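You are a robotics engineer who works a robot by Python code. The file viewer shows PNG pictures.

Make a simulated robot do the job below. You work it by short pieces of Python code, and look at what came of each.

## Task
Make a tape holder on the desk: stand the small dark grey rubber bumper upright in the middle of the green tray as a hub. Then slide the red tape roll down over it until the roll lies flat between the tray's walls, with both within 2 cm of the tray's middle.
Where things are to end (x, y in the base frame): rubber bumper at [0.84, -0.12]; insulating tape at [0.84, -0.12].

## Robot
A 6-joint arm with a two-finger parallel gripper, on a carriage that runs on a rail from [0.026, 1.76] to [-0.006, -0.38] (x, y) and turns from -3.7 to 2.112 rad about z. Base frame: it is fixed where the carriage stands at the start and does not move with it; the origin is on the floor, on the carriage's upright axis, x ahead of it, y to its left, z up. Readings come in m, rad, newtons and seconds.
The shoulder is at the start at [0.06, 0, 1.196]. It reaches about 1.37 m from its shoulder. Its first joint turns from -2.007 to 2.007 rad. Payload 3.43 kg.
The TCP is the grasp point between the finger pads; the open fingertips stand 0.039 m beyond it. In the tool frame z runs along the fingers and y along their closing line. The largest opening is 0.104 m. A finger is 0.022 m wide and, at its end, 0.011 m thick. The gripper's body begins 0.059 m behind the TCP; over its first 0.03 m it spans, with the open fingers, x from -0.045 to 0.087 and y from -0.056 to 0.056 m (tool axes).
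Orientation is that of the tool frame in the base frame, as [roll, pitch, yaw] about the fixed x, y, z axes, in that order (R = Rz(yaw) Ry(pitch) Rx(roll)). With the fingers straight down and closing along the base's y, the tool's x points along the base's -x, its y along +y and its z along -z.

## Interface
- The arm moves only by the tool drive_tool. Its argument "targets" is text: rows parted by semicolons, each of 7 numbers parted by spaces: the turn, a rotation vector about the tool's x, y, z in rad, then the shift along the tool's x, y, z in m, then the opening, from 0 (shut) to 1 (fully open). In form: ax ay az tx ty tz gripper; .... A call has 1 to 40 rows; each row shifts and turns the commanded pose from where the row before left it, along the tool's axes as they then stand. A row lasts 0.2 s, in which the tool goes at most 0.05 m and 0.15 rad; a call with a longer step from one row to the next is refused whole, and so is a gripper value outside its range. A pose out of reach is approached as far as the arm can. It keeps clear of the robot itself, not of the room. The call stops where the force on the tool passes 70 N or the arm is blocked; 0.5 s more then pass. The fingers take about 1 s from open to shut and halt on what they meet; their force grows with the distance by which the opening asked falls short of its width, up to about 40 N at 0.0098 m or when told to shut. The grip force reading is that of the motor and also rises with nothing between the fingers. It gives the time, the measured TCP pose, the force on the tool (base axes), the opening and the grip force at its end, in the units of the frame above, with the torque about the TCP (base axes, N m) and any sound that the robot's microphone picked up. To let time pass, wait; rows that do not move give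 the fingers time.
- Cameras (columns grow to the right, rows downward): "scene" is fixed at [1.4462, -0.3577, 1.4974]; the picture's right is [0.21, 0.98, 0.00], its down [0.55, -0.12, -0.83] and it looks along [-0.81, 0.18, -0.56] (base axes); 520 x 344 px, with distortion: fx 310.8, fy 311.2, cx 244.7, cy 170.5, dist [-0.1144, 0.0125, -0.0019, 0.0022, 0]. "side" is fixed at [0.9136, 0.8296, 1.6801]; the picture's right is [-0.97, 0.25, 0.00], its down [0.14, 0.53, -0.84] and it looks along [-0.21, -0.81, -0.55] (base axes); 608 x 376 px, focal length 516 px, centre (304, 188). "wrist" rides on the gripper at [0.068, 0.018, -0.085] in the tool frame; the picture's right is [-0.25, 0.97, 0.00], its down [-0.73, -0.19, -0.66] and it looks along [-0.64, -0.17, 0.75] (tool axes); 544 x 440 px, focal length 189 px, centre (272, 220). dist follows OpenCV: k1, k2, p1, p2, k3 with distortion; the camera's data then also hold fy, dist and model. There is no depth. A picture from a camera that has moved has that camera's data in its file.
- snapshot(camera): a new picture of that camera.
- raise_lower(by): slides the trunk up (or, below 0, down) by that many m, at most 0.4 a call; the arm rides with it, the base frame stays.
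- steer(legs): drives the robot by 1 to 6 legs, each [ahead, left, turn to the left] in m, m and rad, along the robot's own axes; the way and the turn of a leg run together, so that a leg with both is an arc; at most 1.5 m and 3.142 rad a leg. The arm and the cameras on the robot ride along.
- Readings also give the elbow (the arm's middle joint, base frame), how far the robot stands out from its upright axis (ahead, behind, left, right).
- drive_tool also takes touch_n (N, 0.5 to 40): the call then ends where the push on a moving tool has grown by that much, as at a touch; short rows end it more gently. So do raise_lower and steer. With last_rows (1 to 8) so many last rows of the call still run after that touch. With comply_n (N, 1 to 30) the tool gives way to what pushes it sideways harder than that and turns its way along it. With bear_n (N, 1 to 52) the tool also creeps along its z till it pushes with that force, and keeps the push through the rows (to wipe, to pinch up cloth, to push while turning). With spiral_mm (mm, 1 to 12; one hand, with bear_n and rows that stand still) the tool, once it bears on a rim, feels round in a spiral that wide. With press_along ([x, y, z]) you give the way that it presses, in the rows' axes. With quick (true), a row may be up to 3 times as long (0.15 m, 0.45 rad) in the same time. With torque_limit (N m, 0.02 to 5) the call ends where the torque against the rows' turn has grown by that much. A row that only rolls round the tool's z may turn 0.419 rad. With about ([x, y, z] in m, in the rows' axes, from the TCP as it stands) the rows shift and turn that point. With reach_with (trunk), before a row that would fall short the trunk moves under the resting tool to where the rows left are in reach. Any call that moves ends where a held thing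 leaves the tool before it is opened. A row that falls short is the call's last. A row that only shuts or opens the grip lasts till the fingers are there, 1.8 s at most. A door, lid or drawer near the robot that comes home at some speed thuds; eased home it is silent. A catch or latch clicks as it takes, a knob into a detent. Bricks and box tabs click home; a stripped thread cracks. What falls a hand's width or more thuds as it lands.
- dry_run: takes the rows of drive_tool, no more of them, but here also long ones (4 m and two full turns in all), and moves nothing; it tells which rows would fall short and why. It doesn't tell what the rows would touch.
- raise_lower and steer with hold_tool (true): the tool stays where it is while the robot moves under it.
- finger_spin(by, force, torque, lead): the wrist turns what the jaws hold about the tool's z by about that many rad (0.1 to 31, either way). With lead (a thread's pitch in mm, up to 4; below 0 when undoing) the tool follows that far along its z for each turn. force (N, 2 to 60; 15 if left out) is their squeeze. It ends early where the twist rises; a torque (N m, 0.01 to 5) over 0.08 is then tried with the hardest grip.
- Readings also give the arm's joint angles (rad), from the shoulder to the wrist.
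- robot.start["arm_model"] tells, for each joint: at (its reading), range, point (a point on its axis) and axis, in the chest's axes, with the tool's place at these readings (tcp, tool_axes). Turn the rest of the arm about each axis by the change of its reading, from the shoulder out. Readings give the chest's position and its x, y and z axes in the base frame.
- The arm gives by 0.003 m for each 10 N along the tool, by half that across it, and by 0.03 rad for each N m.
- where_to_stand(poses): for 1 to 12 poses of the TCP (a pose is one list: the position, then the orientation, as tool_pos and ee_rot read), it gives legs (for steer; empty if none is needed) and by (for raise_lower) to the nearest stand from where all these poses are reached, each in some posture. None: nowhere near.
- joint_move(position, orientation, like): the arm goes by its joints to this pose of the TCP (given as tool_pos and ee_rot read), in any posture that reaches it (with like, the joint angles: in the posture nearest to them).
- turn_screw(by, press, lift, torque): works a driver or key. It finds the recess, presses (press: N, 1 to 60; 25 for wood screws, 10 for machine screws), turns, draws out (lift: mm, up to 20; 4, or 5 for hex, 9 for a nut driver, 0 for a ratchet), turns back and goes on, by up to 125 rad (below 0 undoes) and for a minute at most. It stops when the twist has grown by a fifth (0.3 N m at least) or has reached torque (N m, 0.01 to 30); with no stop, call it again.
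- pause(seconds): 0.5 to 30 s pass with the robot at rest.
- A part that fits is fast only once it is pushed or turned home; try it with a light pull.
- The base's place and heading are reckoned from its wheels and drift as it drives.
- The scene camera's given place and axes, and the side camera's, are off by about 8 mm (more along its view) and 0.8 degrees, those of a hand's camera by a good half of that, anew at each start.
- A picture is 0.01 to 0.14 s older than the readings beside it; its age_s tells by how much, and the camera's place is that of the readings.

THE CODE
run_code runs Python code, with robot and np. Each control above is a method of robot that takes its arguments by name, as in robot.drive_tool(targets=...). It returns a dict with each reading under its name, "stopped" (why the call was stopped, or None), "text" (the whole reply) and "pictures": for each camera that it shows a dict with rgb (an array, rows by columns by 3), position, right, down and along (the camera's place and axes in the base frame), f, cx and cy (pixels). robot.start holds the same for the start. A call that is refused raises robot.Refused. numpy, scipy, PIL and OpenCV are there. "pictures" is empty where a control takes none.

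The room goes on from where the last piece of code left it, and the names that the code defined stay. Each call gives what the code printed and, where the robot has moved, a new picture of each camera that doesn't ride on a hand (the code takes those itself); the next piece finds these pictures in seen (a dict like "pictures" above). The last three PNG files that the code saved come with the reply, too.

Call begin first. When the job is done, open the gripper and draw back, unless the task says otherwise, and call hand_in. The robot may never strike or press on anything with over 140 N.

Request:
begin()

```text
The code runs in /workdir/runs/start0.
clock: 0.0
tool_pos: [0.3918, -0.045, 1.316]
ee_rot: [-3.14, -0.005, 3.019]
ft_force: [0.3, -0.4, -0.3]
torque: [0.01, -0.01, 0.02]
width: 0.1039
grip_force: 0.0
joint angles: [0.133, -0.007, 0.0, 2.56, -0.002, 0.593, -0.009]
elbow: [0.102, -0.0045, 1.8855]
trunk travel left (down, up): [-0.811, 0.179]
robot x, y, heading: [-0.0008, -0.0017, -0.001]
stands out: [0.457, 0.247, 1.992, 0.612]
chest position: [-0.0008, 0.0001, 1.1945]
chest axes: [[1.0, 0.0, 0.0], [0.0, 1.0, 0.0], [0.0, 0.0, 1.0]]
at 0 s; pictures: scene, side
```

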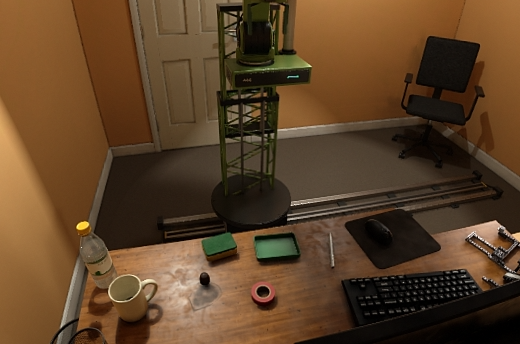

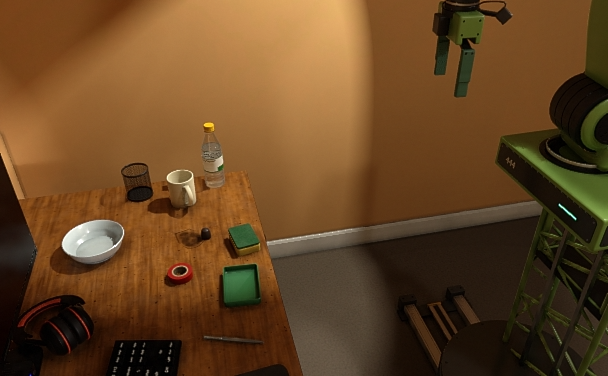

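```python
import cv2
from PIL import Image
print({k:v for k,v in robot.start.items() if k not in('pictures','text')})
for k,p in robot.start['pictures'].items():
    print(k,{a:b for a,b in p.items() if a!='rgb'})
def save(name,rgb,box=None,s=3):
    im=Image.fromarray(rgb)
    if box: im=im.crop(box)
    im=im.resize((int(im.width*s),int(im.height*s)),Image.BICUBIC); im.save(name)
save('a.png',robot.start['pictures']['scene']['rgb'],(150,210,350,330),6)
save('b.png',robot.start['pictures']['side']['rgb'],(140,200,300,330),6)
w=robot.snapshot(camera='wrist')
print(w.keys(), w['text'])
save('c.png',w['pictures']['wrist']['rgb'],None,2)
```

```text
{'stopped': None, 'clock': 0.0, 'tool_pos': [0.3918, -0.045, 1.316], 'ee_rot': [-3.14, -0.005, 3.019], 'ft_force': [0.3, -0.4, -0.3], 'torque': [0.01, -0.01, 0.02], 'width': 0.1039, 'grip_force': 0.0, 'joint angles': [0.133, -0.007, 0.0, 2.56, -0.002, 0.593, -0.009], 'elbow': [0.102, -0.0045, 1.8855], 'trunk travel left (down, up)': [-0.811, 0.179], 'robot x, y, heading': [-0.0008, -0.0017, -0.001], 'stands out': [0.457, 0.247, 1.992, 0.612], 'chest position': [-0.0008, 0.0001, 1.1945], 'chest axes': [[1.0, 0.0, 0.0], [0.0, 1.0, 0.0], [0.0, 0.0, 1.0]], 'arm_model': {'at': [0.1323, -0.00716, 0.0, 2.56005, -0.00244, 0.59341, -0.00785], 'range': [[-1.95477, 1.95477], [-0.31416, 2.70526], [0.0, 0.0], [0.03491, 2.56563], [-2.86234, 2.86234], [-2.00713, 2.00713], [-3.00197, 3.00197]], 'point': [[0.06, 0.0, -0.1], [0.06, 0.0, 0.0], [0.0585, 0.0002, 0.207], [0.1011, -0.0055, 0.6903], [0.2204, -0.0213, 0.5937], [0.3926, -0.0442, 0.3335], [0.3923, -0.0443, 0.2635]], 'axis': [[0.0, 0.0, -1.0], [0.1319, 0.9913, 0.0], [0.0, 0.0, 0.0], [0.1319, 0.9913, 0.0], [0.5504, -0.0732, -0.8317], [0.1298, 0.9915, -0.0014], [-0.0049, -0.0007, -1.0]], 'slides':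 [False, False, False, False, False, False, False], 'tcp': [0.3916, -0.0444, 0.119], 'tool_axes': [[-0.9925, 0.122, 0.0047], [0.122, 0.9925, -0.0013], [-0.0049, -0.0007, -1.0]]}}
scene {'position': array([ 1.4462, -0.3577,  1.4974]), 'right': array([0.2112, 0.9774, 0.    ]), 'down': array([ 0.5461, -0.118 , -0.8293]), 'along': array([-0.8106,  0.1752, -0.5588]), 'f': 310.8, 'cx': 244.7, 'cy': 170.5, 'fy': 311.2, 'dist': array([-0.1144,  0.0125, -0.0019,  0.0022,  0.    ]), 'model': 'radial', 'age_s': 0.081}
wrist {'position': array([ 0.3282, -0.0189,  1.4008]), 'right': array([ 0.3693,  0.9293, -0.002 ]), 'down': array([ 0.7034, -0.2781,  0.6541]), 'along': array([ 0.6073, -0.2429, -0.7564]), 'f': 188.7, 'cx': 272.0, 'cy': 220.0, 'age_s': 0.04}
side {'position': array([0.9136, 0.8296, 1.6801]), 'right': array([-0.9683,  0.2497,  0.    ]), 'down': array([ 0.1373,  0.5325, -0.8352]), 'along': array([-0.2086, -0.8088, -0.5499]), 'f': 516.5, 'cx': 304.0, 'cy': 188.0, 'age_s': 0.096}
dict_keys(['stopped', 'text', 'taken', 'pictures']) taken
at 0 s; pictures: a.png, b.png, c.png
```

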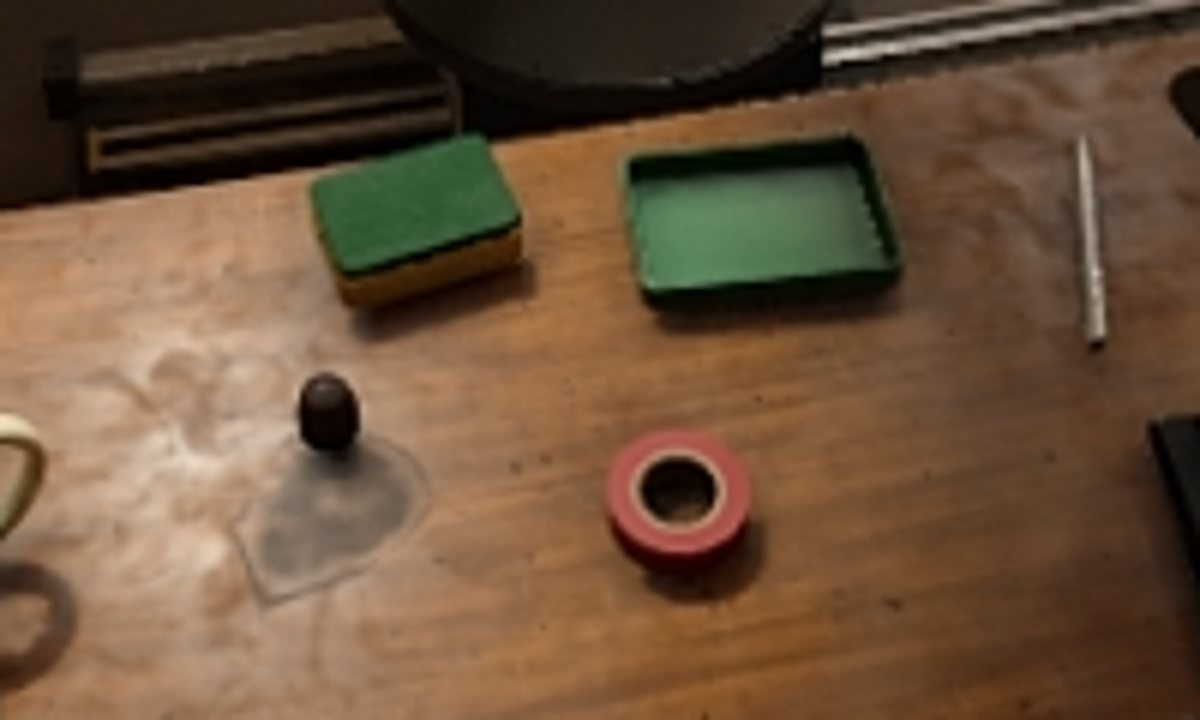

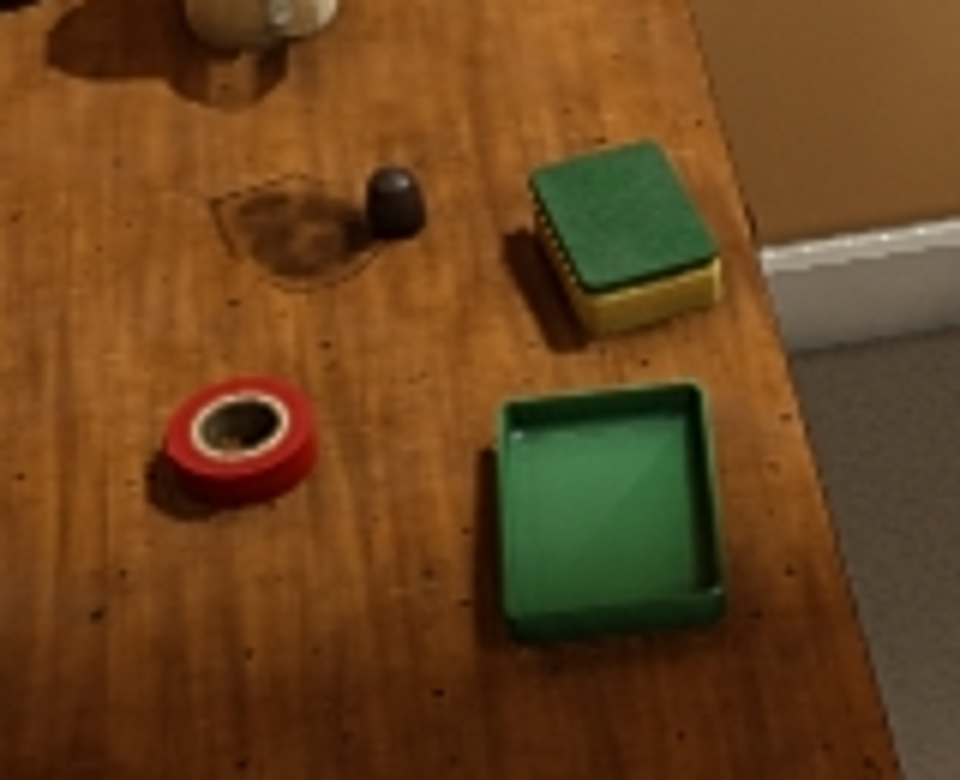

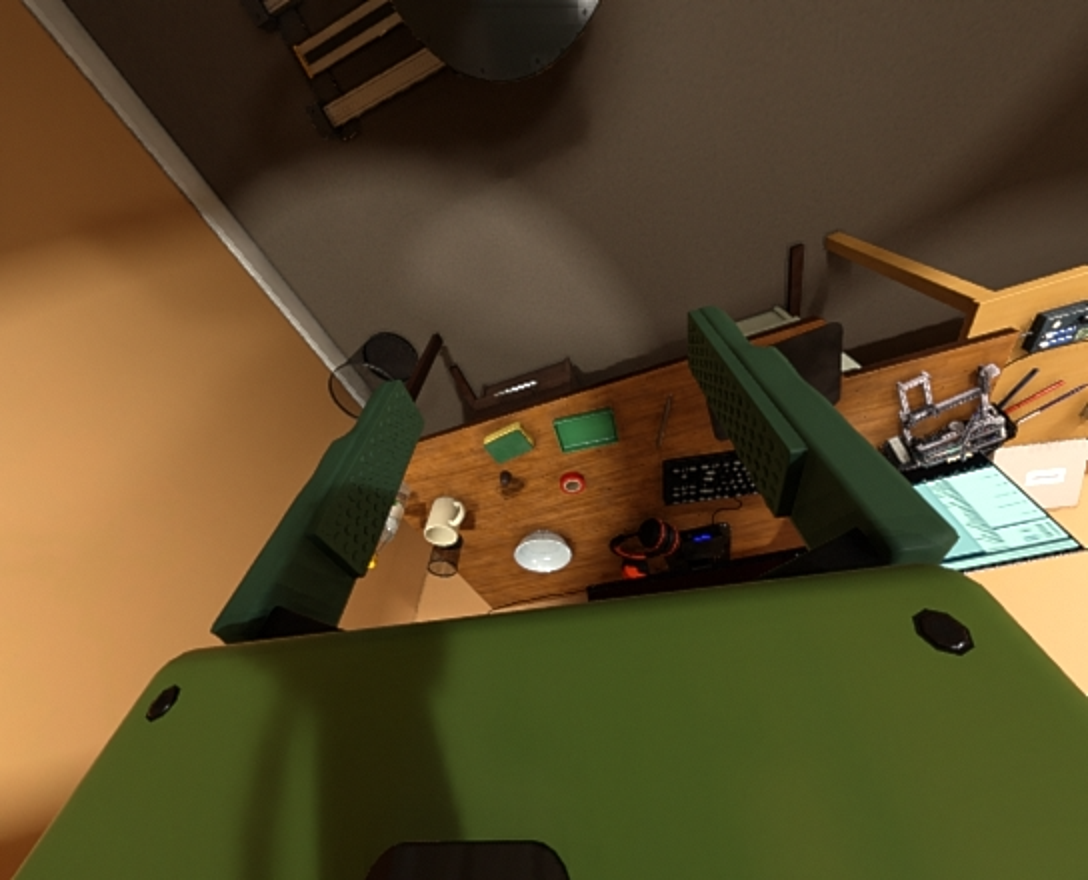

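```python
from scipy.spatial.transform import Rotation as Rot
def ray(p,u,v):
    if 'dist' in p:
        K=np.array([[p['f'],0,p['cx']],[0,p.get('fy',p['f']),p['cy']],[0,0,1]])
        x,y=cv2.undistortPoints(np.array([[[u,v]]],float),K,np.array(p['dist'])).ravel()
    else: x,y=(u-p['cx'])/p['f'],(v-p['cy'])/p['f']
    d=np.array(p['along'])+x*np.array(p['right'])+y*np.array(p['down'])
    return np.array(p['position']),d/np.linalg.norm(d)
def tri(rs):
    A=np.zeros((3,3));b=np.zeros(3)
    for o,d in rs:
        M=np.eye(3)-np.outer(d,d);A+=M;b+=M@o
    X=np.linalg.solve(A,b)
    return X,[round(float(np.linalg.norm(np.cross(X-o,d))),4) for o,d in rs]
def onz(p,u,v,z):
    o,d=ray(p,u,v);return o+d*(z-o[2])/d[2]
def proj(p,X):
    X=np.atleast_2d(X)-np.array(p['position'])
    x=X@p['right'];y=X@p['down'];z=X@p['along']
    if 'dist' in p:
        K=np.array([[p['f'],0,p['cx']],[0,p.get('fy',p['f']),p['cy']],[0,0,1]])
        return cv2.projectPoints(np.c_[x,y,z],np.zeros(3),np.zeros(3),K,np.array(p['dist']))[0].reshape(-1,2)
    return np.c_[p['cx']+p['f']*x/z,p['cy']+p['f']*y/z]
P=robot.start['pictures'];sc,sd,wr=P['scene'],P['side'],w['pictures']['wrist']
S=lambda u,v:ray(sc,150+u/6,210+v/6)
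D=lambda u,v:ray(sd,140+u/6,200+v/6)
W=lambda u,v:ray(wr,u/2,v/2)
np.set_printoptions(precision=4,suppress=True)
print('tape',tri([S(679,490),D(241,425)]),tri([S(679,490),D(241,425),W(572,484)]))
print('bump top',tri([S(327,383),D(394,176)]))
print('bump mid',tri([S(328,415),D(395,205)]))
for a,b in [((622,157),(703,381)),((858,135),(725,596)),((902,266),(506,620)),((645,292),(499,402))]:
    print('tray',tri([S(*a),D(*b)]))
```

```text
tape (array([ 0.9741, -0.2058,  0.7759]), [0.0003, 0.0003]) (array([ 0.9766, -0.2055,  0.7803]), [0.0012, 0.0041, 0.0038])
bump top (array([ 0.8934, -0.3517,  0.786 ]), [0.0014, 0.0014])
bump mid (array([ 0.8954, -0.3536,  0.7666]), [0.0003, 0.0003])
tray (array([ 0.7767, -0.1828,  0.7796]), [0.0024, 0.0024])
tray (array([ 0.7896, -0.0557,  0.7796]), [0.0036, 0.0036])
tray (array([ 0.8772, -0.0642,  0.7781]), [0.0018, 0.0018])
tray (array([ 0.8644, -0.1928,  0.7774]), [0.0015, 0.0015])
at 0 s; pictures: none, as the robot has not moved
```

```python
last=dict(robot.start)
def RM(r): return Rot.from_euler('xyz',r['ee_rot']).as_matrix()
def Rdown(yaw=0,tilt=0):
    # yaw 0: tool x along -x, y along +y
    return Rot.from_euler('z',yaw).as_matrix()@Rot.from_euler('y',tilt).as_matrix()@np.diag([-1.,1,-1])
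def rows_to(p0,R0,p1,R1,g,step=0.03,astep=0.1,nmin=1):
    rv=Rot.from_matrix(R0.T@R1).as_rotvec();d=np.array(p1)-p0
    n=int(max(nmin,np.ceil(np.linalg.norm(d)/step),np.ceil(np.linalg.norm(rv)/astep)))
    out=[];R=R0
    for i in range(n):
        t=R.T@d/n
        out.append(list(rv/n)+list(t)+[g])
        R=R@Rot.from_rotvec(rv/n).as_matrix()
    return out
def fmt(rows): return '; '.join(' '.join('%.6f'%x for x in r) for r in rows)
G=1.0
def show(r):
    print('pos',r['tool_pos'],'rot',r['ee_rot'],'F',r['ft_force'],'T',r['torque'],'w',r['width'],'gf',r['grip_force'],'stop',r['stopped'],'t',r['clock'])
def go(p,R=None,g=None,step=0.03,astep=0.1,quiet=False,**kw):
    global last,G
    if g is not None: G=g
    R0=RM(last); 
    if R is None: R=R0
    rows=rows_to(np.array(last['tool_pos']),R0,p,R,G,step,astep)
    for i in range(0,len(rows),40):
        last=robot.drive_tool(targets=fmt(rows[i:i+40]),**kw)
        if last['stopped']: break
    if not quiet: show(last)
    return last
def snap(c='wrist'): return robot.snapshot(camera=c)['pictures'][c]
rows=rows_to(np.array(last['tool_pos']),RM(last),[0.83,-0.2,1.0],Rdown(),1)
print(robot.dry_run(targets=fmt(rows))['text'])
print(robot.where_to_stand(poses=[[0.83,-0.12,0.79,np.pi,0,np.pi],[0.975,-0.205,0.79,np.pi,0,np.pi],[0.895,-0.353,0.79,np.pi,0,np.pi]])['text'])
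```

```text
every row is in reach
legs: [[-0.001, -0.0695, 0.0]]
by: 0.0
at 0 s; pictures: scene, side
```

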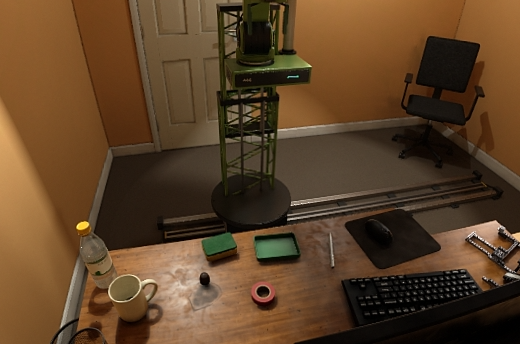

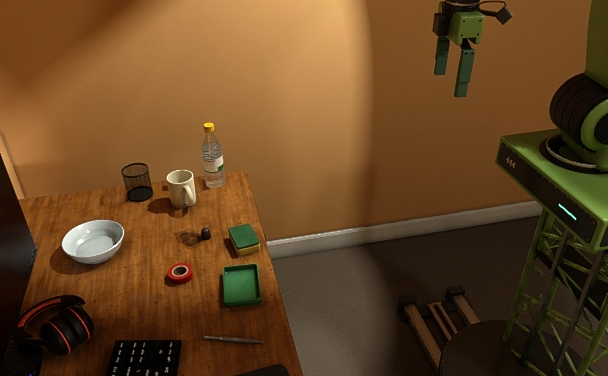

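```python
for p in [[0.83,-0.12,0.78],[0.975,-0.205,0.78],[0.895,-0.353,0.78],[0.975,-0.205,0.95]]:
    rows=rows_to(np.array(last['tool_pos']),RM(last),p,Rdown(),1,step=0.1)
    print(p,robot.dry_run(targets=fmt(rows))['text'])
    print(robot.where_to_stand(poses=[p+[np.pi,0,np.pi]])['text'])
```

```text
[0.83, -0.12, 0.78] every row is in reach
legs: []
by: 0.0
[0.975, -0.205, 0.78] every row is in reach
legs: []
by: -0.1
[0.895, -0.353, 0.78] would fall short: row 7, 8 (row 7: the arm would meet the robot's body; short by 0.091 m and 0.0 rad; no clear posture reaches the last pose from here; it does with the tool turned by [-0.262, 0.0, 0.0] rad about the base axes; with reach_with the robot looks for a place from which the rows are in reach)
legs: [[-0.001, -0.0695, 0.0]]
by: 0.0
[0.975, -0.205, 0.95] every row is in reach
legs: []
by: 0.0
at 0 s; pictures: scene, side
```

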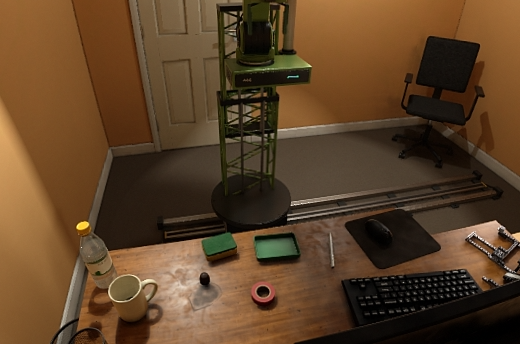

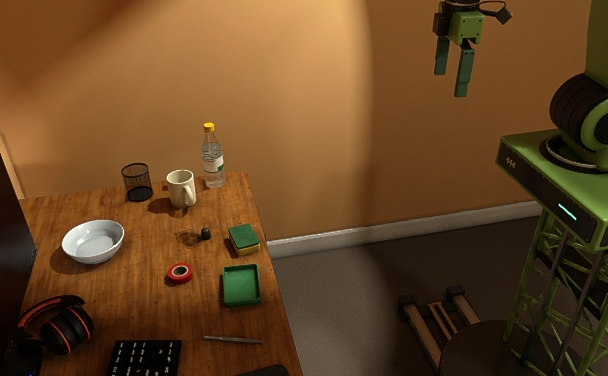

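```python
last=robot.raise_lower(by=-0.18);show(last)
for p in [[0.83,-0.12,0.78],[0.975,-0.205,0.78],[0.895,-0.353,0.78],[0.975,-0.205,0.95]]:
    rows=rows_to(np.array(last['tool_pos']),RM(last),p,Rdown(),1,step=0.1)
    print(p,robot.dry_run(targets=fmt(rows))['text'])
    print(robot.where_to_stand(poses=[p+[np.pi,0,np.pi]])['text'])
```

```text
pos [0.3915, -0.0447, 1.1365] rot [-3.14, -0.003, 3.019] F [-0.1, 0.2, -0.3] T [0.0, -0.01, 0.04] w 0.1039 gf 0.2 stop None t 2.7
[0.83, -0.12, 0.78] every row is in reach
legs: []
by: 0.0
[0.975, -0.205, 0.78] every row is in reach
legs: []
by: 0.0
[0.895, -0.353, 0.78] would fall short: row 6, 7 (row 6: the arm would meet the robot's body; short by 0.069 m and 0.017 rad; no clear posture reaches the last pose from here; it does with the tool turned by [-0.262, 0.0, 0.0] rad about the base axes; with reach_with the robot looks for a place from which the rows are in reach)
legs: [[-0.001, -0.0695, 0.0]]
by: 0.0
[0.975, -0.205, 0.95] every row is in reach
legs: []
by: 0.1
at 3 s; pictures: scene, side
```

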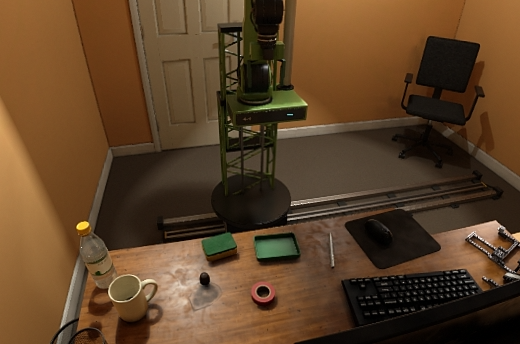

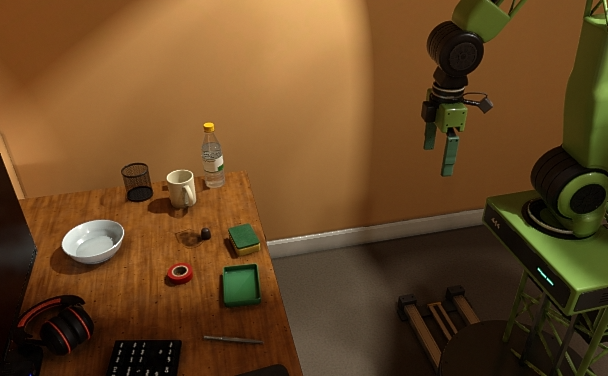

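```python
last=robot.steer(legs=[[-0.002,-0.15,0]]);show(last);print(last['text'])
for p in [[0.83,-0.12,0.78],[0.975,-0.205,0.78],[0.895,-0.353,0.78],[0.975,-0.205,0.95],[0.895,-0.353,0.95]]:
    rows=rows_to(np.array(last['tool_pos']),RM(last),p,Rdown(),1,step=0.1)
    print(p,robot.dry_run(targets=fmt(rows))['text'])
```

```text
pos [0.3892, -0.1938, 1.1352] rot [-3.14, -0.003, 3.021] F [-1.3, 0.5, -0.5] T [0.01, -0.04, 0.0] w 0.1039 gf 0.1 stop None t 4.3
clock: 4.3
tool_pos: [0.3892, -0.1938, 1.1352]
ee_rot: [-3.14, -0.003, 3.021]
ft_force: [-1.3, 0.5, -0.5]
torque: [0.01, -0.04, 0.0]
width: 0.1039
grip_force: 0.1
joint angles: [0.133, -0.007, 0.0, 2.56, -0.002, 0.593, -0.009]
elbow: [0.0993, -0.1561, 1.7059]
trunk travel left (down, up): [-0.631, 0.359]
robot x, y, heading: [-0.0002, -0.1494, -0.001]
stands out: [0.457, 0.247, 2.141, 0.463]
chest position: [-0.0032, -0.1504, 1.0153]
chest axes: [[1.0, 0.0021, 0.0004], [-0.0021, 1.0, 0.0001], [-0.0004, -0.0001, 1.0]]
[0.83, -0.12, 0.78] every row is in reach
[0.975, -0.205, 0.78] every row is in reach
[0.895, -0.353, 0.78] every row is in reach
[0.975, -0.205, 0.95] every row is in reach
[0.895, -0.353, 0.95] every row is in reach
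at 4 s; pictures: scene, side
```

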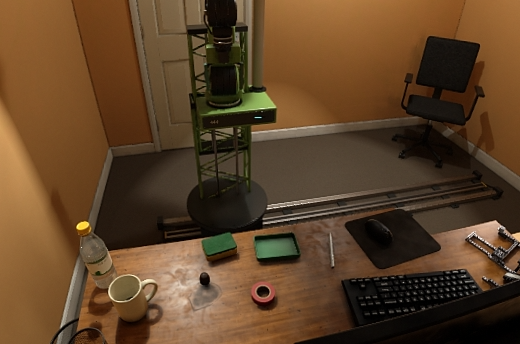

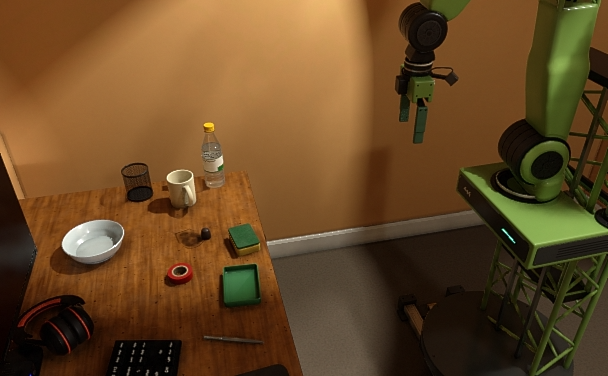

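```python
go([0.83,-0.2,0.95],Rdown(),1,step=0.035)
V={}
V['a']=snap(); save('a.png',V['a']['rgb'],None,2)
print({k:v for k,v in V['a'].items() if k!='rgb'})
```

```text
pos [0.828, -0.1977, 0.9503] rot [3.14, 0.003, 3.141] F [0.2, -0.1, 0.4] T [0.01, 0.02, -0.04] w 0.1039 gf 0.2 stop None t 8.3
{'position': array([ 0.7608, -0.18  ,  1.0359]), 'right': array([0.2541, 0.9672, 0.0027]), 'down': array([ 0.7288, -0.1933,  0.6569]), 'along': array([ 0.6358, -0.1649, -0.754 ]), 'f': 188.7, 'cx': 272.0, 'cy': 220.0, 'age_s': 0.041}
at 8 s; pictures: scene, side, a.png
```

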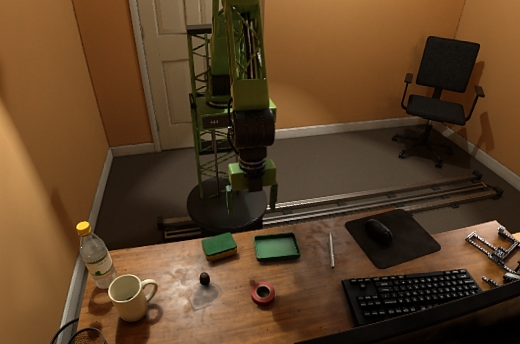

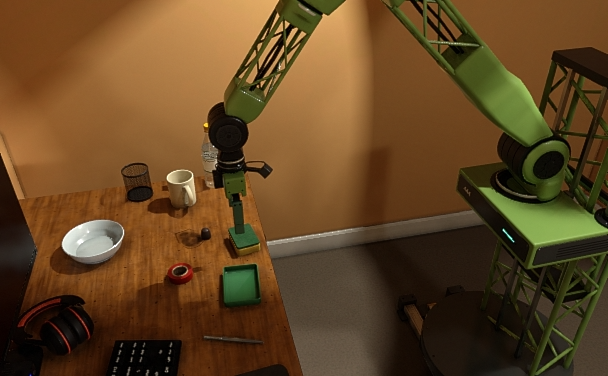

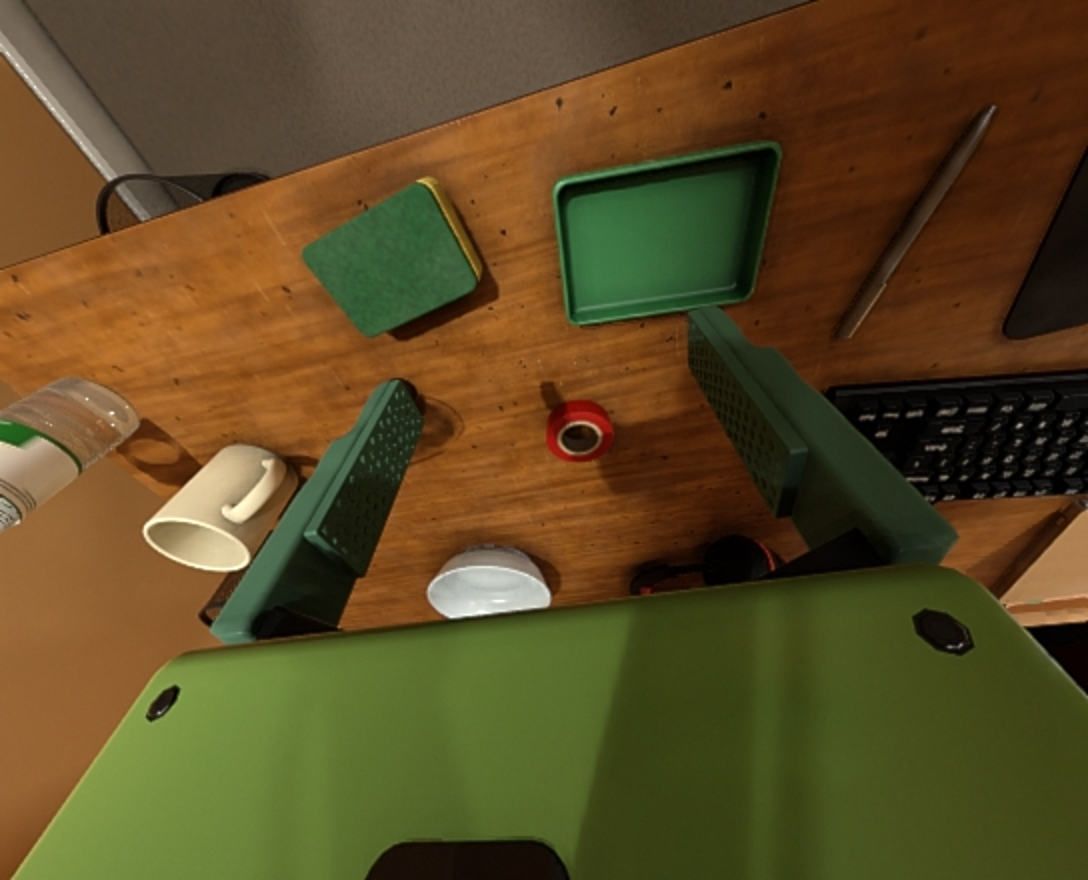

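```python
RD={}
def view(n,p,R):
    go(p,R,step=0.03); last_=robot.pause(seconds=0.5)
    global last; last=last_
    V[n]=snap(); RD[n]=last
view('tray',[0.85,-0.12,0.87],Rdown())
view('tape',[0.985,-0.205,0.87],Rdown())
view('bump',[0.905,-0.345,0.87],Rdown())
for n,f in zip(['tray','tape','bump'],'abc'): save(f+'.png',V[n]['rgb'],(100,30,460,300),3)
```

```text
pos [0.8511, -0.1209, 0.87] rot [3.14, 0.0, 3.14] F [0.2, -0.1, 0.5] T [-0.01, -0.01, -0.01] w 0.1039 gf 0.1 stop None t 10.0
pos [0.9854, -0.205, 0.8684] rot [3.14, -0.002, 3.14] F [0.1, -0.4, 0.2] T [0.01, 0.04, 0.01] w 0.1039 gf 0.0 stop None t 12.2
pos [0.9048, -0.3442, 0.8705] rot [-3.137, 0.0, -3.131] F [0.2, 0.5, 0.1] T [-0.04, 0.05, 0.05] w 0.1039 gf 0.1 stop None t 14.3
at 15 s; pictures: scene, side, a.png, b.png, c.png
```

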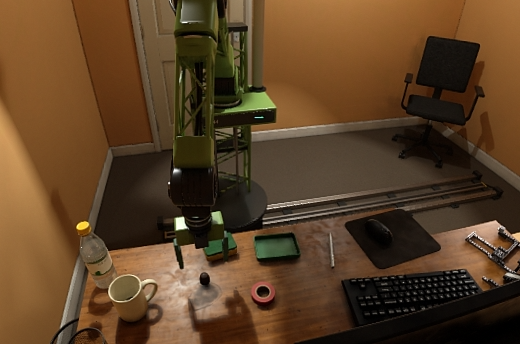

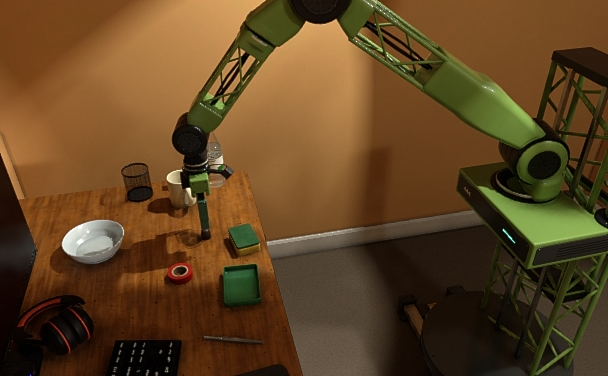

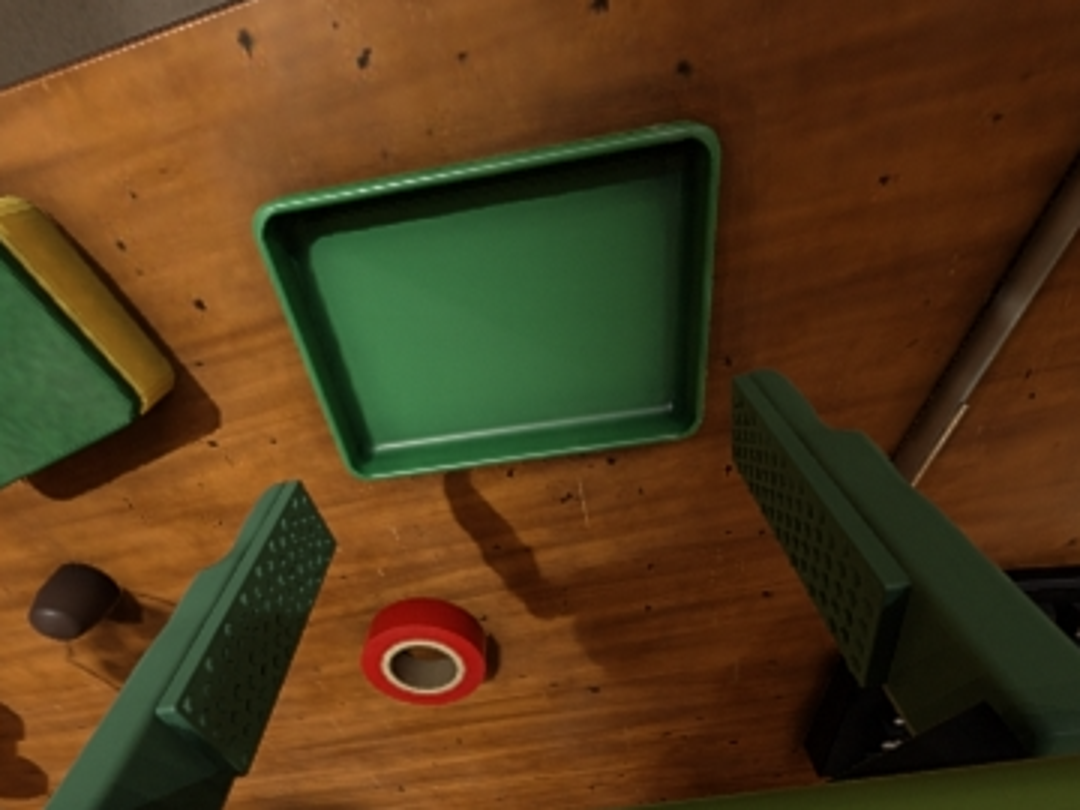

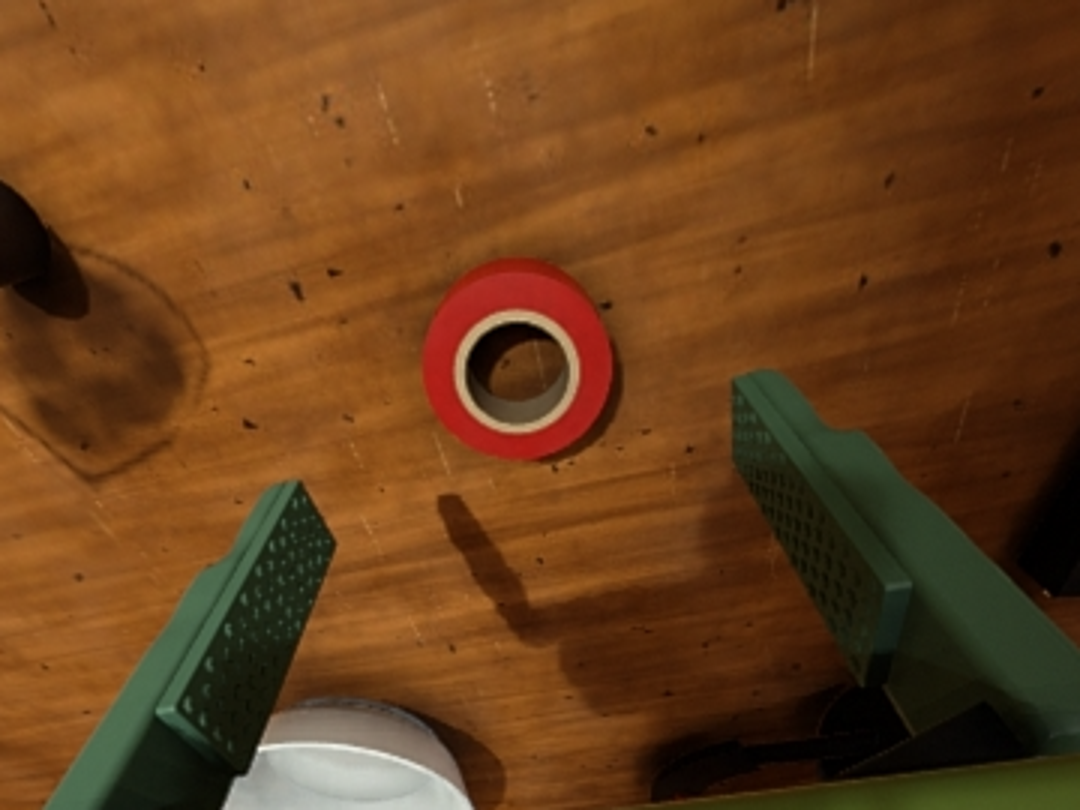

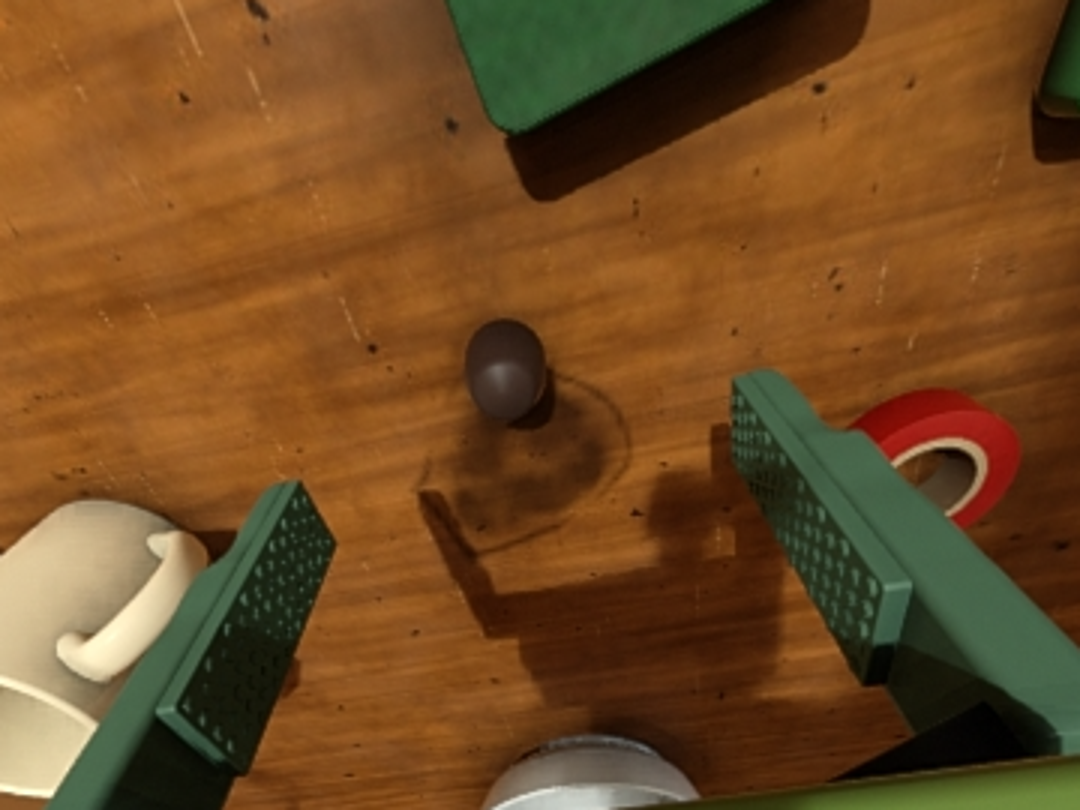

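```python
view('y1',[0.92,-0.26,0.89],Rdown(0.8))
view('y2',[0.92,-0.22,0.89],Rdown(1.5))
view('y3',[0.92,-0.22,0.89],Rdown(0))
view('y4',[0.92,-0.22,0.89],Rdown(-0.8))
view('y5',[0.92,-0.22,0.89],Rdown(-1.5))
view('y6',[0.93,-0.24,0.84],Rdown(-0.3))
view('y7',[0.9,-0.22,0.93],Rdown(0,0.3))
view('y8',[0.9,-0.22,0.93],Rdown(0,0))
for n,f in zip(['y2','y5','y7'],'abc'): save(f+'.png',V[n]['rgb'],None,1.5)
```

```text
pos [0.9214, -0.2614, 0.8895] rot [-3.14, -0.003, -2.347] F [0.3, -0.1, 0.4] T [0.01, 0.0, -0.01] w 0.1039 gf 0.1 stop None t 16.8
pos [0.9201, -0.2207, 0.8908] rot [3.141, 0.002, -1.638] F [0.4, 0.8, 0.1] T [0.03, -0.02, 0.02] w 0.1039 gf 0.0 stop None t 19.3
pos [0.9193, -0.2223, 0.8907] rot [3.138, -0.001, 3.14] F [0.6, 0.1, 0.4] T [0.02, 0.0, 0.0] w 0.1039 gf 0.2 stop None t 23.4
pos [0.921, -0.2201, 0.8897] rot [3.14, 0.0, 2.337] F [0.2, -0.8, 0.5] T [0.03, -0.01, -0.01] w 0.1039 gf 0.1 stop None t 25.8
pos [0.9195, -0.2197, 0.8897] rot [3.139, 0.0, 1.639] F [-0.1, -0.4, -0.6] T [-0.01, -0.02, -0.02] w 0.1039 gf 0.0 stop None t 28.1
pos [0.9307, -0.2402, 0.8399] rot [3.138, -0.002, 2.847] F [-0.2, 0.1, 0.0] T [-0.02, 0.0, -0.02] w 0.1039 gf 0.1 stop None t 31.6
pos [0.9006, -0.2186, 0.9305] rot [-3.141, -0.302, -3.14] F [0.8, -0.7, -0.9] T [0.04, 0.02, -0.02] w 0.1039 gf 0.1 stop None t 33.5
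pos [0.9008, -0.221, 0.9294] rot [-3.138, -0.004, 3.141] F [1.1, -0.1, 0.1] T [-0.02, 0.02, -0.01] w 0.1039 gf 0.0 stop None t 35.2
at 36 s; pictures: scene, side, a.png, b.png, c.png
```

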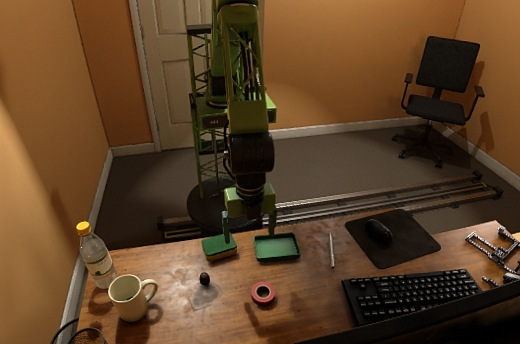

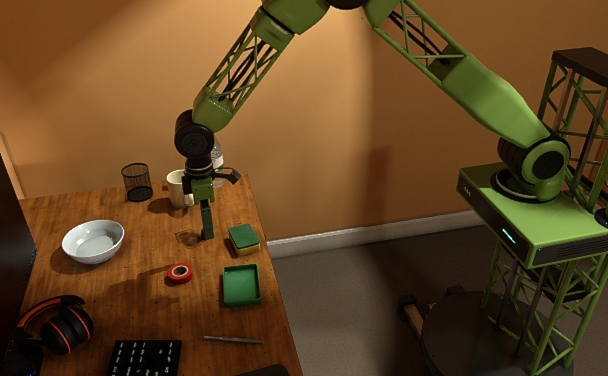

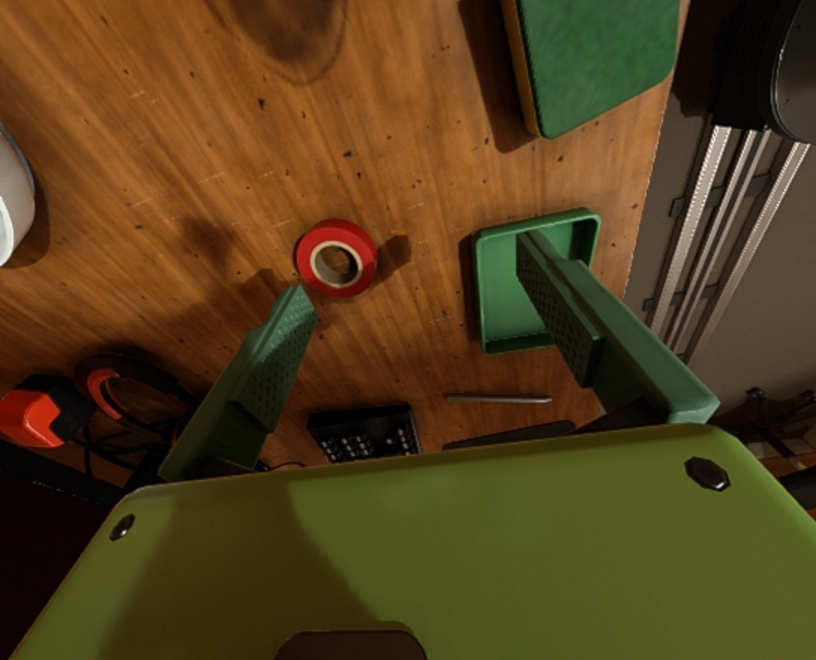

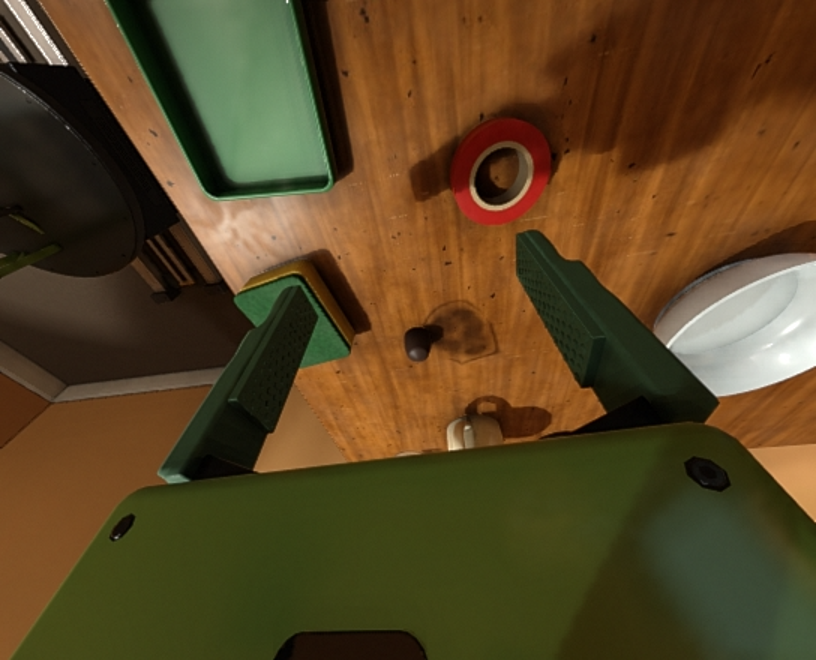

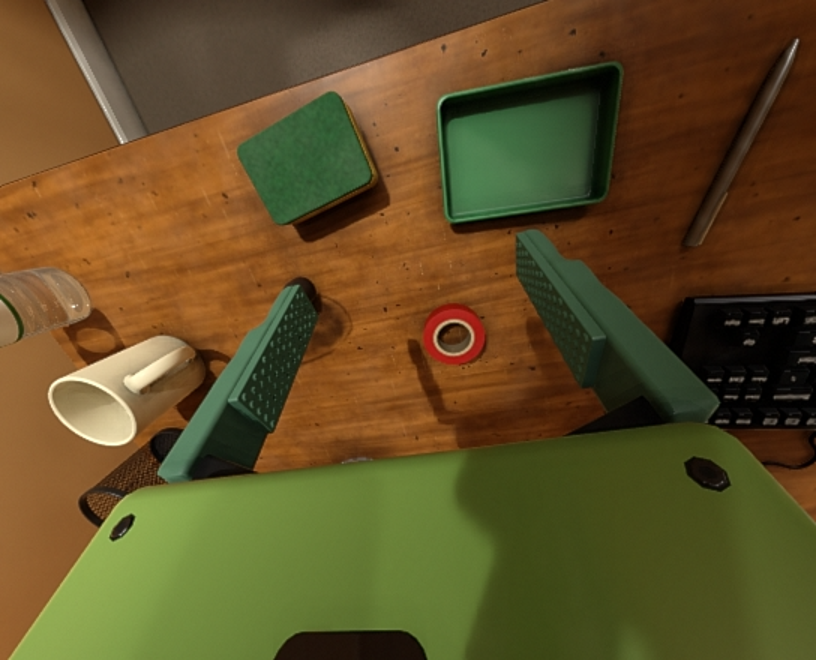

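```python
from scipy.optimize import least_squares
def corr(p,x):
    q=dict(p);C=np.c_[p['right'],p['down'],p['along']]
    q['position']=np.array(p['position'])+C@x[3:6]
    C2=C@Rot.from_rotvec(x[:3]).as_matrix()
    q['right'],q['down'],q['along']=C2.T
    return q
RES=0.0007;X0,X1,Y0,Y1=0.76,1.12,-0.46,0.03
def rect(p,z,res=RES,box=(X0,X1,Y0,Y1),img=None):
    xs=np.arange(box[0],box[1],res);ys=np.arange(box[2],box[3],res)
    XX,YY=np.meshgrid(xs,ys,indexing='ij')
    pts=np.c_[XX.ravel(),YY.ravel(),np.full(XX.size,z)]
    uv=proj(p,pts).astype(np.float32)
    bad=((pts-p['position'])@p['along'])<0.01
    uv[bad]=-10
    return cv2.remap(p['rgb'] if img is None else img,uv[:,0].reshape(XX.shape),uv[:,1].reshape(XX.shape),cv2.INTER_CUBIC if img is None else cv2.INTER_NEAREST)
def woodmask(rgb):
    h=cv2.cvtColor(rgb,cv2.COLOR_RGB2HSV)
    m=((h[...,0]>=6)&(h[...,0]<=19)&(h[...,1]>90)).astype(np.uint8)
    m=cv2.morphologyEx(m,cv2.MORPH_CLOSE,np.ones((5,5),np.uint8))
    m[290:]=0
    return cv2.erode(m,np.ones((3,3),np.uint8),borderValue=0)
def hp(im):
    g=np.log(im[...,0].astype(np.float32)*0.6+im[...,1]*0.4+8).astype(np.float32)
    return cv2.GaussianBlur(g,(0,0),1.0)-cv2.GaussianBlur(g,(0,0),5)
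names=list(V)
def matches(x,z,srch=18):
    Q={n:corr(V[n],x) for n in names}
    I={n:hp(rect(Q[n],z)) for n in names};M={n:rect(Q[n],z,img=woodmask(V[n]['rgb'])) for n in names}
    out=[];h=14
    for ia,a in enumerate(names):
        ma=cv2.erode(M[a],np.ones((2*h+9,2*h+9),np.uint8),borderValue=0)
        pts=cv2.goodFeaturesToTrack(I[a],120,0.03,15,mask=ma,blockSize=7)
        if pts is None: continue
        for c,r in pts.reshape(-1,2).astype(int):
            T=I[a][r-h:r+h+1,c-h:c+h+1]
            for b in names[ia+1:]:
                H=h+srch
                if r-H<0 or c-H<0 or r+H+1>I[b].shape[0] or c+H+1>I[b].shape[1]: continue
                if M[b][r-h-4:r+h+5,c-h-4:c+h+5].min()==0: continue
                cc=cv2.matchTemplate(I[b][r-H:r+H+1,c-H:c+H+1],T,cv2.TM_CCOEFF_NORMED)
                i,j=np.unravel_index(cc.argmax(),cc.shape)
                if cc[i,j]<0.75 or i in(0,2*srch) or j in(0,2*srch): continue
                di=0.5*(cc[i-1,j]-cc[i+1,j])/(cc[i-1,j]-2*cc[i,j]+cc[i+1,j]);dj=0.5*(cc[i,j-1]-cc[i,j+1])/(cc[i,j-1]-2*cc[i,j]+cc[i,j+1])
                A=[X0+r*RES,Y0+c*RES,z];B=[X0+(r+i+di-srch)*RES,Y0+(c+j+dj-srch)*RES,z]
                out.append((a,b,proj(Q[a],A)[0],proj(Q[b],B)[0]))
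    return out
def onzN(p,uv,z):
    d=p['along']+np.outer((uv[:,0]-p['cx'])/p['f'],p['right'])+np.outer((uv[:,1]-p['cy'])/p['f'],p['down'])
    return p['position']+d*((z-p['position'][2])/d[:,2])[:,None]
def fit(ms,x0):
    grp={}
    for a,b,u,v in ms: grp.setdefault((a,b),[]).append(np.r_[u,v])
    grp={k:np.array(v) for k,v in grp.items()}
    def f(x):
        Q={n:corr(V[n],x) for n in names}
        r=[(onzN(Q[a],m[:,:2],x[6])-onzN(Q[b],m[:,2:],x[6]))[:,:2].ravel()*1000 for (a,b),m in grp.items()]
        return np.concatenate(r+[x[:3]/0.01,x[3:6]/0.004])
    s=least_squares(f,x0,loss='soft_l1',f_scale=0.5,x_scale=0.001)
    print(len(ms),len(grp),'med',np.median(abs(s.fun)),'before',np.median(abs(f(x0))),s.x)
    return s.x
xc=np.r_[np.zeros(6),0.757]
for it in range(3):
    ms=matches(xc,xc[6],18 if it==0 else 8); xc=fit(ms,xc)
```

```text
1587 66 med 0.5020248559587381 before 1.484890110931364 [ 0.0077  0.0031 -0.0059  0.0013 -0.0004 -0.004   0.7515]
1649 66 med 0.5023981881141504 before 0.5064743093924351 [ 0.0078  0.0033 -0.0061  0.0012 -0.0004 -0.004   0.7514]
1665 66 med 0.5089135013099377 before 0.5071504654978048 [ 0.0079  0.0033 -0.0061  0.0012 -0.0004 -0.004   0.7514]
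at 36 s; pictures: none, as the robot has not moved
```

```python
Q={n:corr(V[n],xc) for n in names}
ZD=xc[6]
# tape core ring: centre in each view
def ringfit(p,c0,z):
    box=(c0[0]-0.04,c0[0]+0.04,c0[1]-0.04,c0[1]+0.04);res=0.0002
    im=rect(p,z,res,box).astype(float)
    return im,box,res
tiles=[]
rs=[]
for n in names:
    im,box,res=ringfit(Q[n],(0.98,-0.205),0.771)
    red=(im[...,0]>2.6*im[...,1]+5)&(im[...,0]>60)
    # ring outer edge from radial scans
    c=np.array([200,200.]);ok=True
    for it in range(3):
        E=[]
        for a in np.linspace(0,2*np.pi,72,endpoint=False):
            rr=np.arange(40,130);pp=c+np.outer(rr,[np.cos(a),np.sin(a)])
            g=cv2.remap(im[...,1].astype(np.float32),pp[:,1:2].astype(np.float32),pp[:,0:1].astype(np.float32),cv2.INTER_LINEAR).ravel()
            d=np.gradient(g);k=d.argmin();E.append(pp[k])
        E=np.array(E)
        s=least_squares(lambda q:np.linalg.norm(E-q[:2],axis=1)-q[2],np.r_[c,85],loss='cauchy',f_scale=2);c=s.x[:2]
    X=np.array([box[0]+c[0]*res,box[2]+c[1]*res,0.771]);print(n,X,s.x[2]*res*2,np.median(abs(s.fun)))
    if np.median(abs(s.fun))<1.5:
        d=X-Q[n]['position'];rs.append((Q[n]['position'],d/np.linalg.norm(d)))
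    tiles.append(im.astype(np.uint8))
print(tri(rs))
Image.fromarray(np.vstack([np.hstack([t[:400,:400] for t in tiles[i:i+4]]) for i in (0,4,8)])).save('a.png')
tiles=[]
for n in names:
    u,v=proj(Q[n],[0.9,-0.352,0.768])[0]
    im=Image.fromarray(V[n]['rgb']).crop((int(u)-30,int(v)-30,int(u)+30,int(v)+30)).resize((360,360),Image.BICUBIC)
    tiles.append(np.array(im));print(n,int(u)-30,int(v)-30)
Image.fromarray(np.vstack([np.hstack(tiles[i:i+4]) for i in (0,4,8)])).save('b.png')
tiles=[rect(Q[n],0.773,0.0003,(0.76,0.91,-0.21,-0.03))[:500,:600] for n in ['a','tray','y7','y8']]
Image.fromarray(np.vstack([np.hstack(tiles[i:i+2]) for i in (0,2)])).save('c.png')
```

```text
a [ 0.9863 -0.2027  0.771 ] 0.041515956810178674 1.2703375014582932
tray [ 0.9869 -0.2025  0.771 ] 0.04135794943007634 1.3254434781745275
tape [ 0.9859 -0.2034  0.771 ] 0.04122310762872457 0.131581886223465
bump [ 0.9866 -0.2048  0.771 ] 0.04218773615906157 2.1732905324526044
y1 [ 0.9865 -0.2039  0.771 ] 0.04161341824616332 0.7751426705383722
y2 [ 0.9866 -0.2031  0.771 ] 0.04151820730119793 0.7459146816393343
y3 [ 0.9858 -0.2031  0.771 ] 0.04135964137649054 1.0004450706326082
y4 [ 0.9868 -0.2026  0.771 ] 0.04140907558689725 0.597186879171133
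y5 [ 0.9864 -0.2038  0.771 ] 0.04130540861752918 0.3693006109176693
y6 [ 0.9862 -0.2024  0.771 ] 0.041578205672696066 0.8914945882352967
y7 [ 0.9859 -0.204   0.771 ] 0.04135628714671214 1.334475905692912
y8 [ 0.9857 -0.2034  0.771 ] 0.04143239086745926 0.9782916683496055
(array([ 0.9866, -0.2032,  0.7705]), [0.0005, 0.0009, 0.0006, 0.0005, 0.0003, 0.0003, 0.0007, 0.0007, 0.0008, 0.0009, 0.0006])
a 163 167
tray 85 198
tape 45 69
bump 233 118
y1 165 40
y2 207 -93
y3 125 126
y4 182 188
y5 243 202
y6 129 165
y7 163 161
y8 148 129
at 36 s; pictures: a.png, b.png, c.png
```

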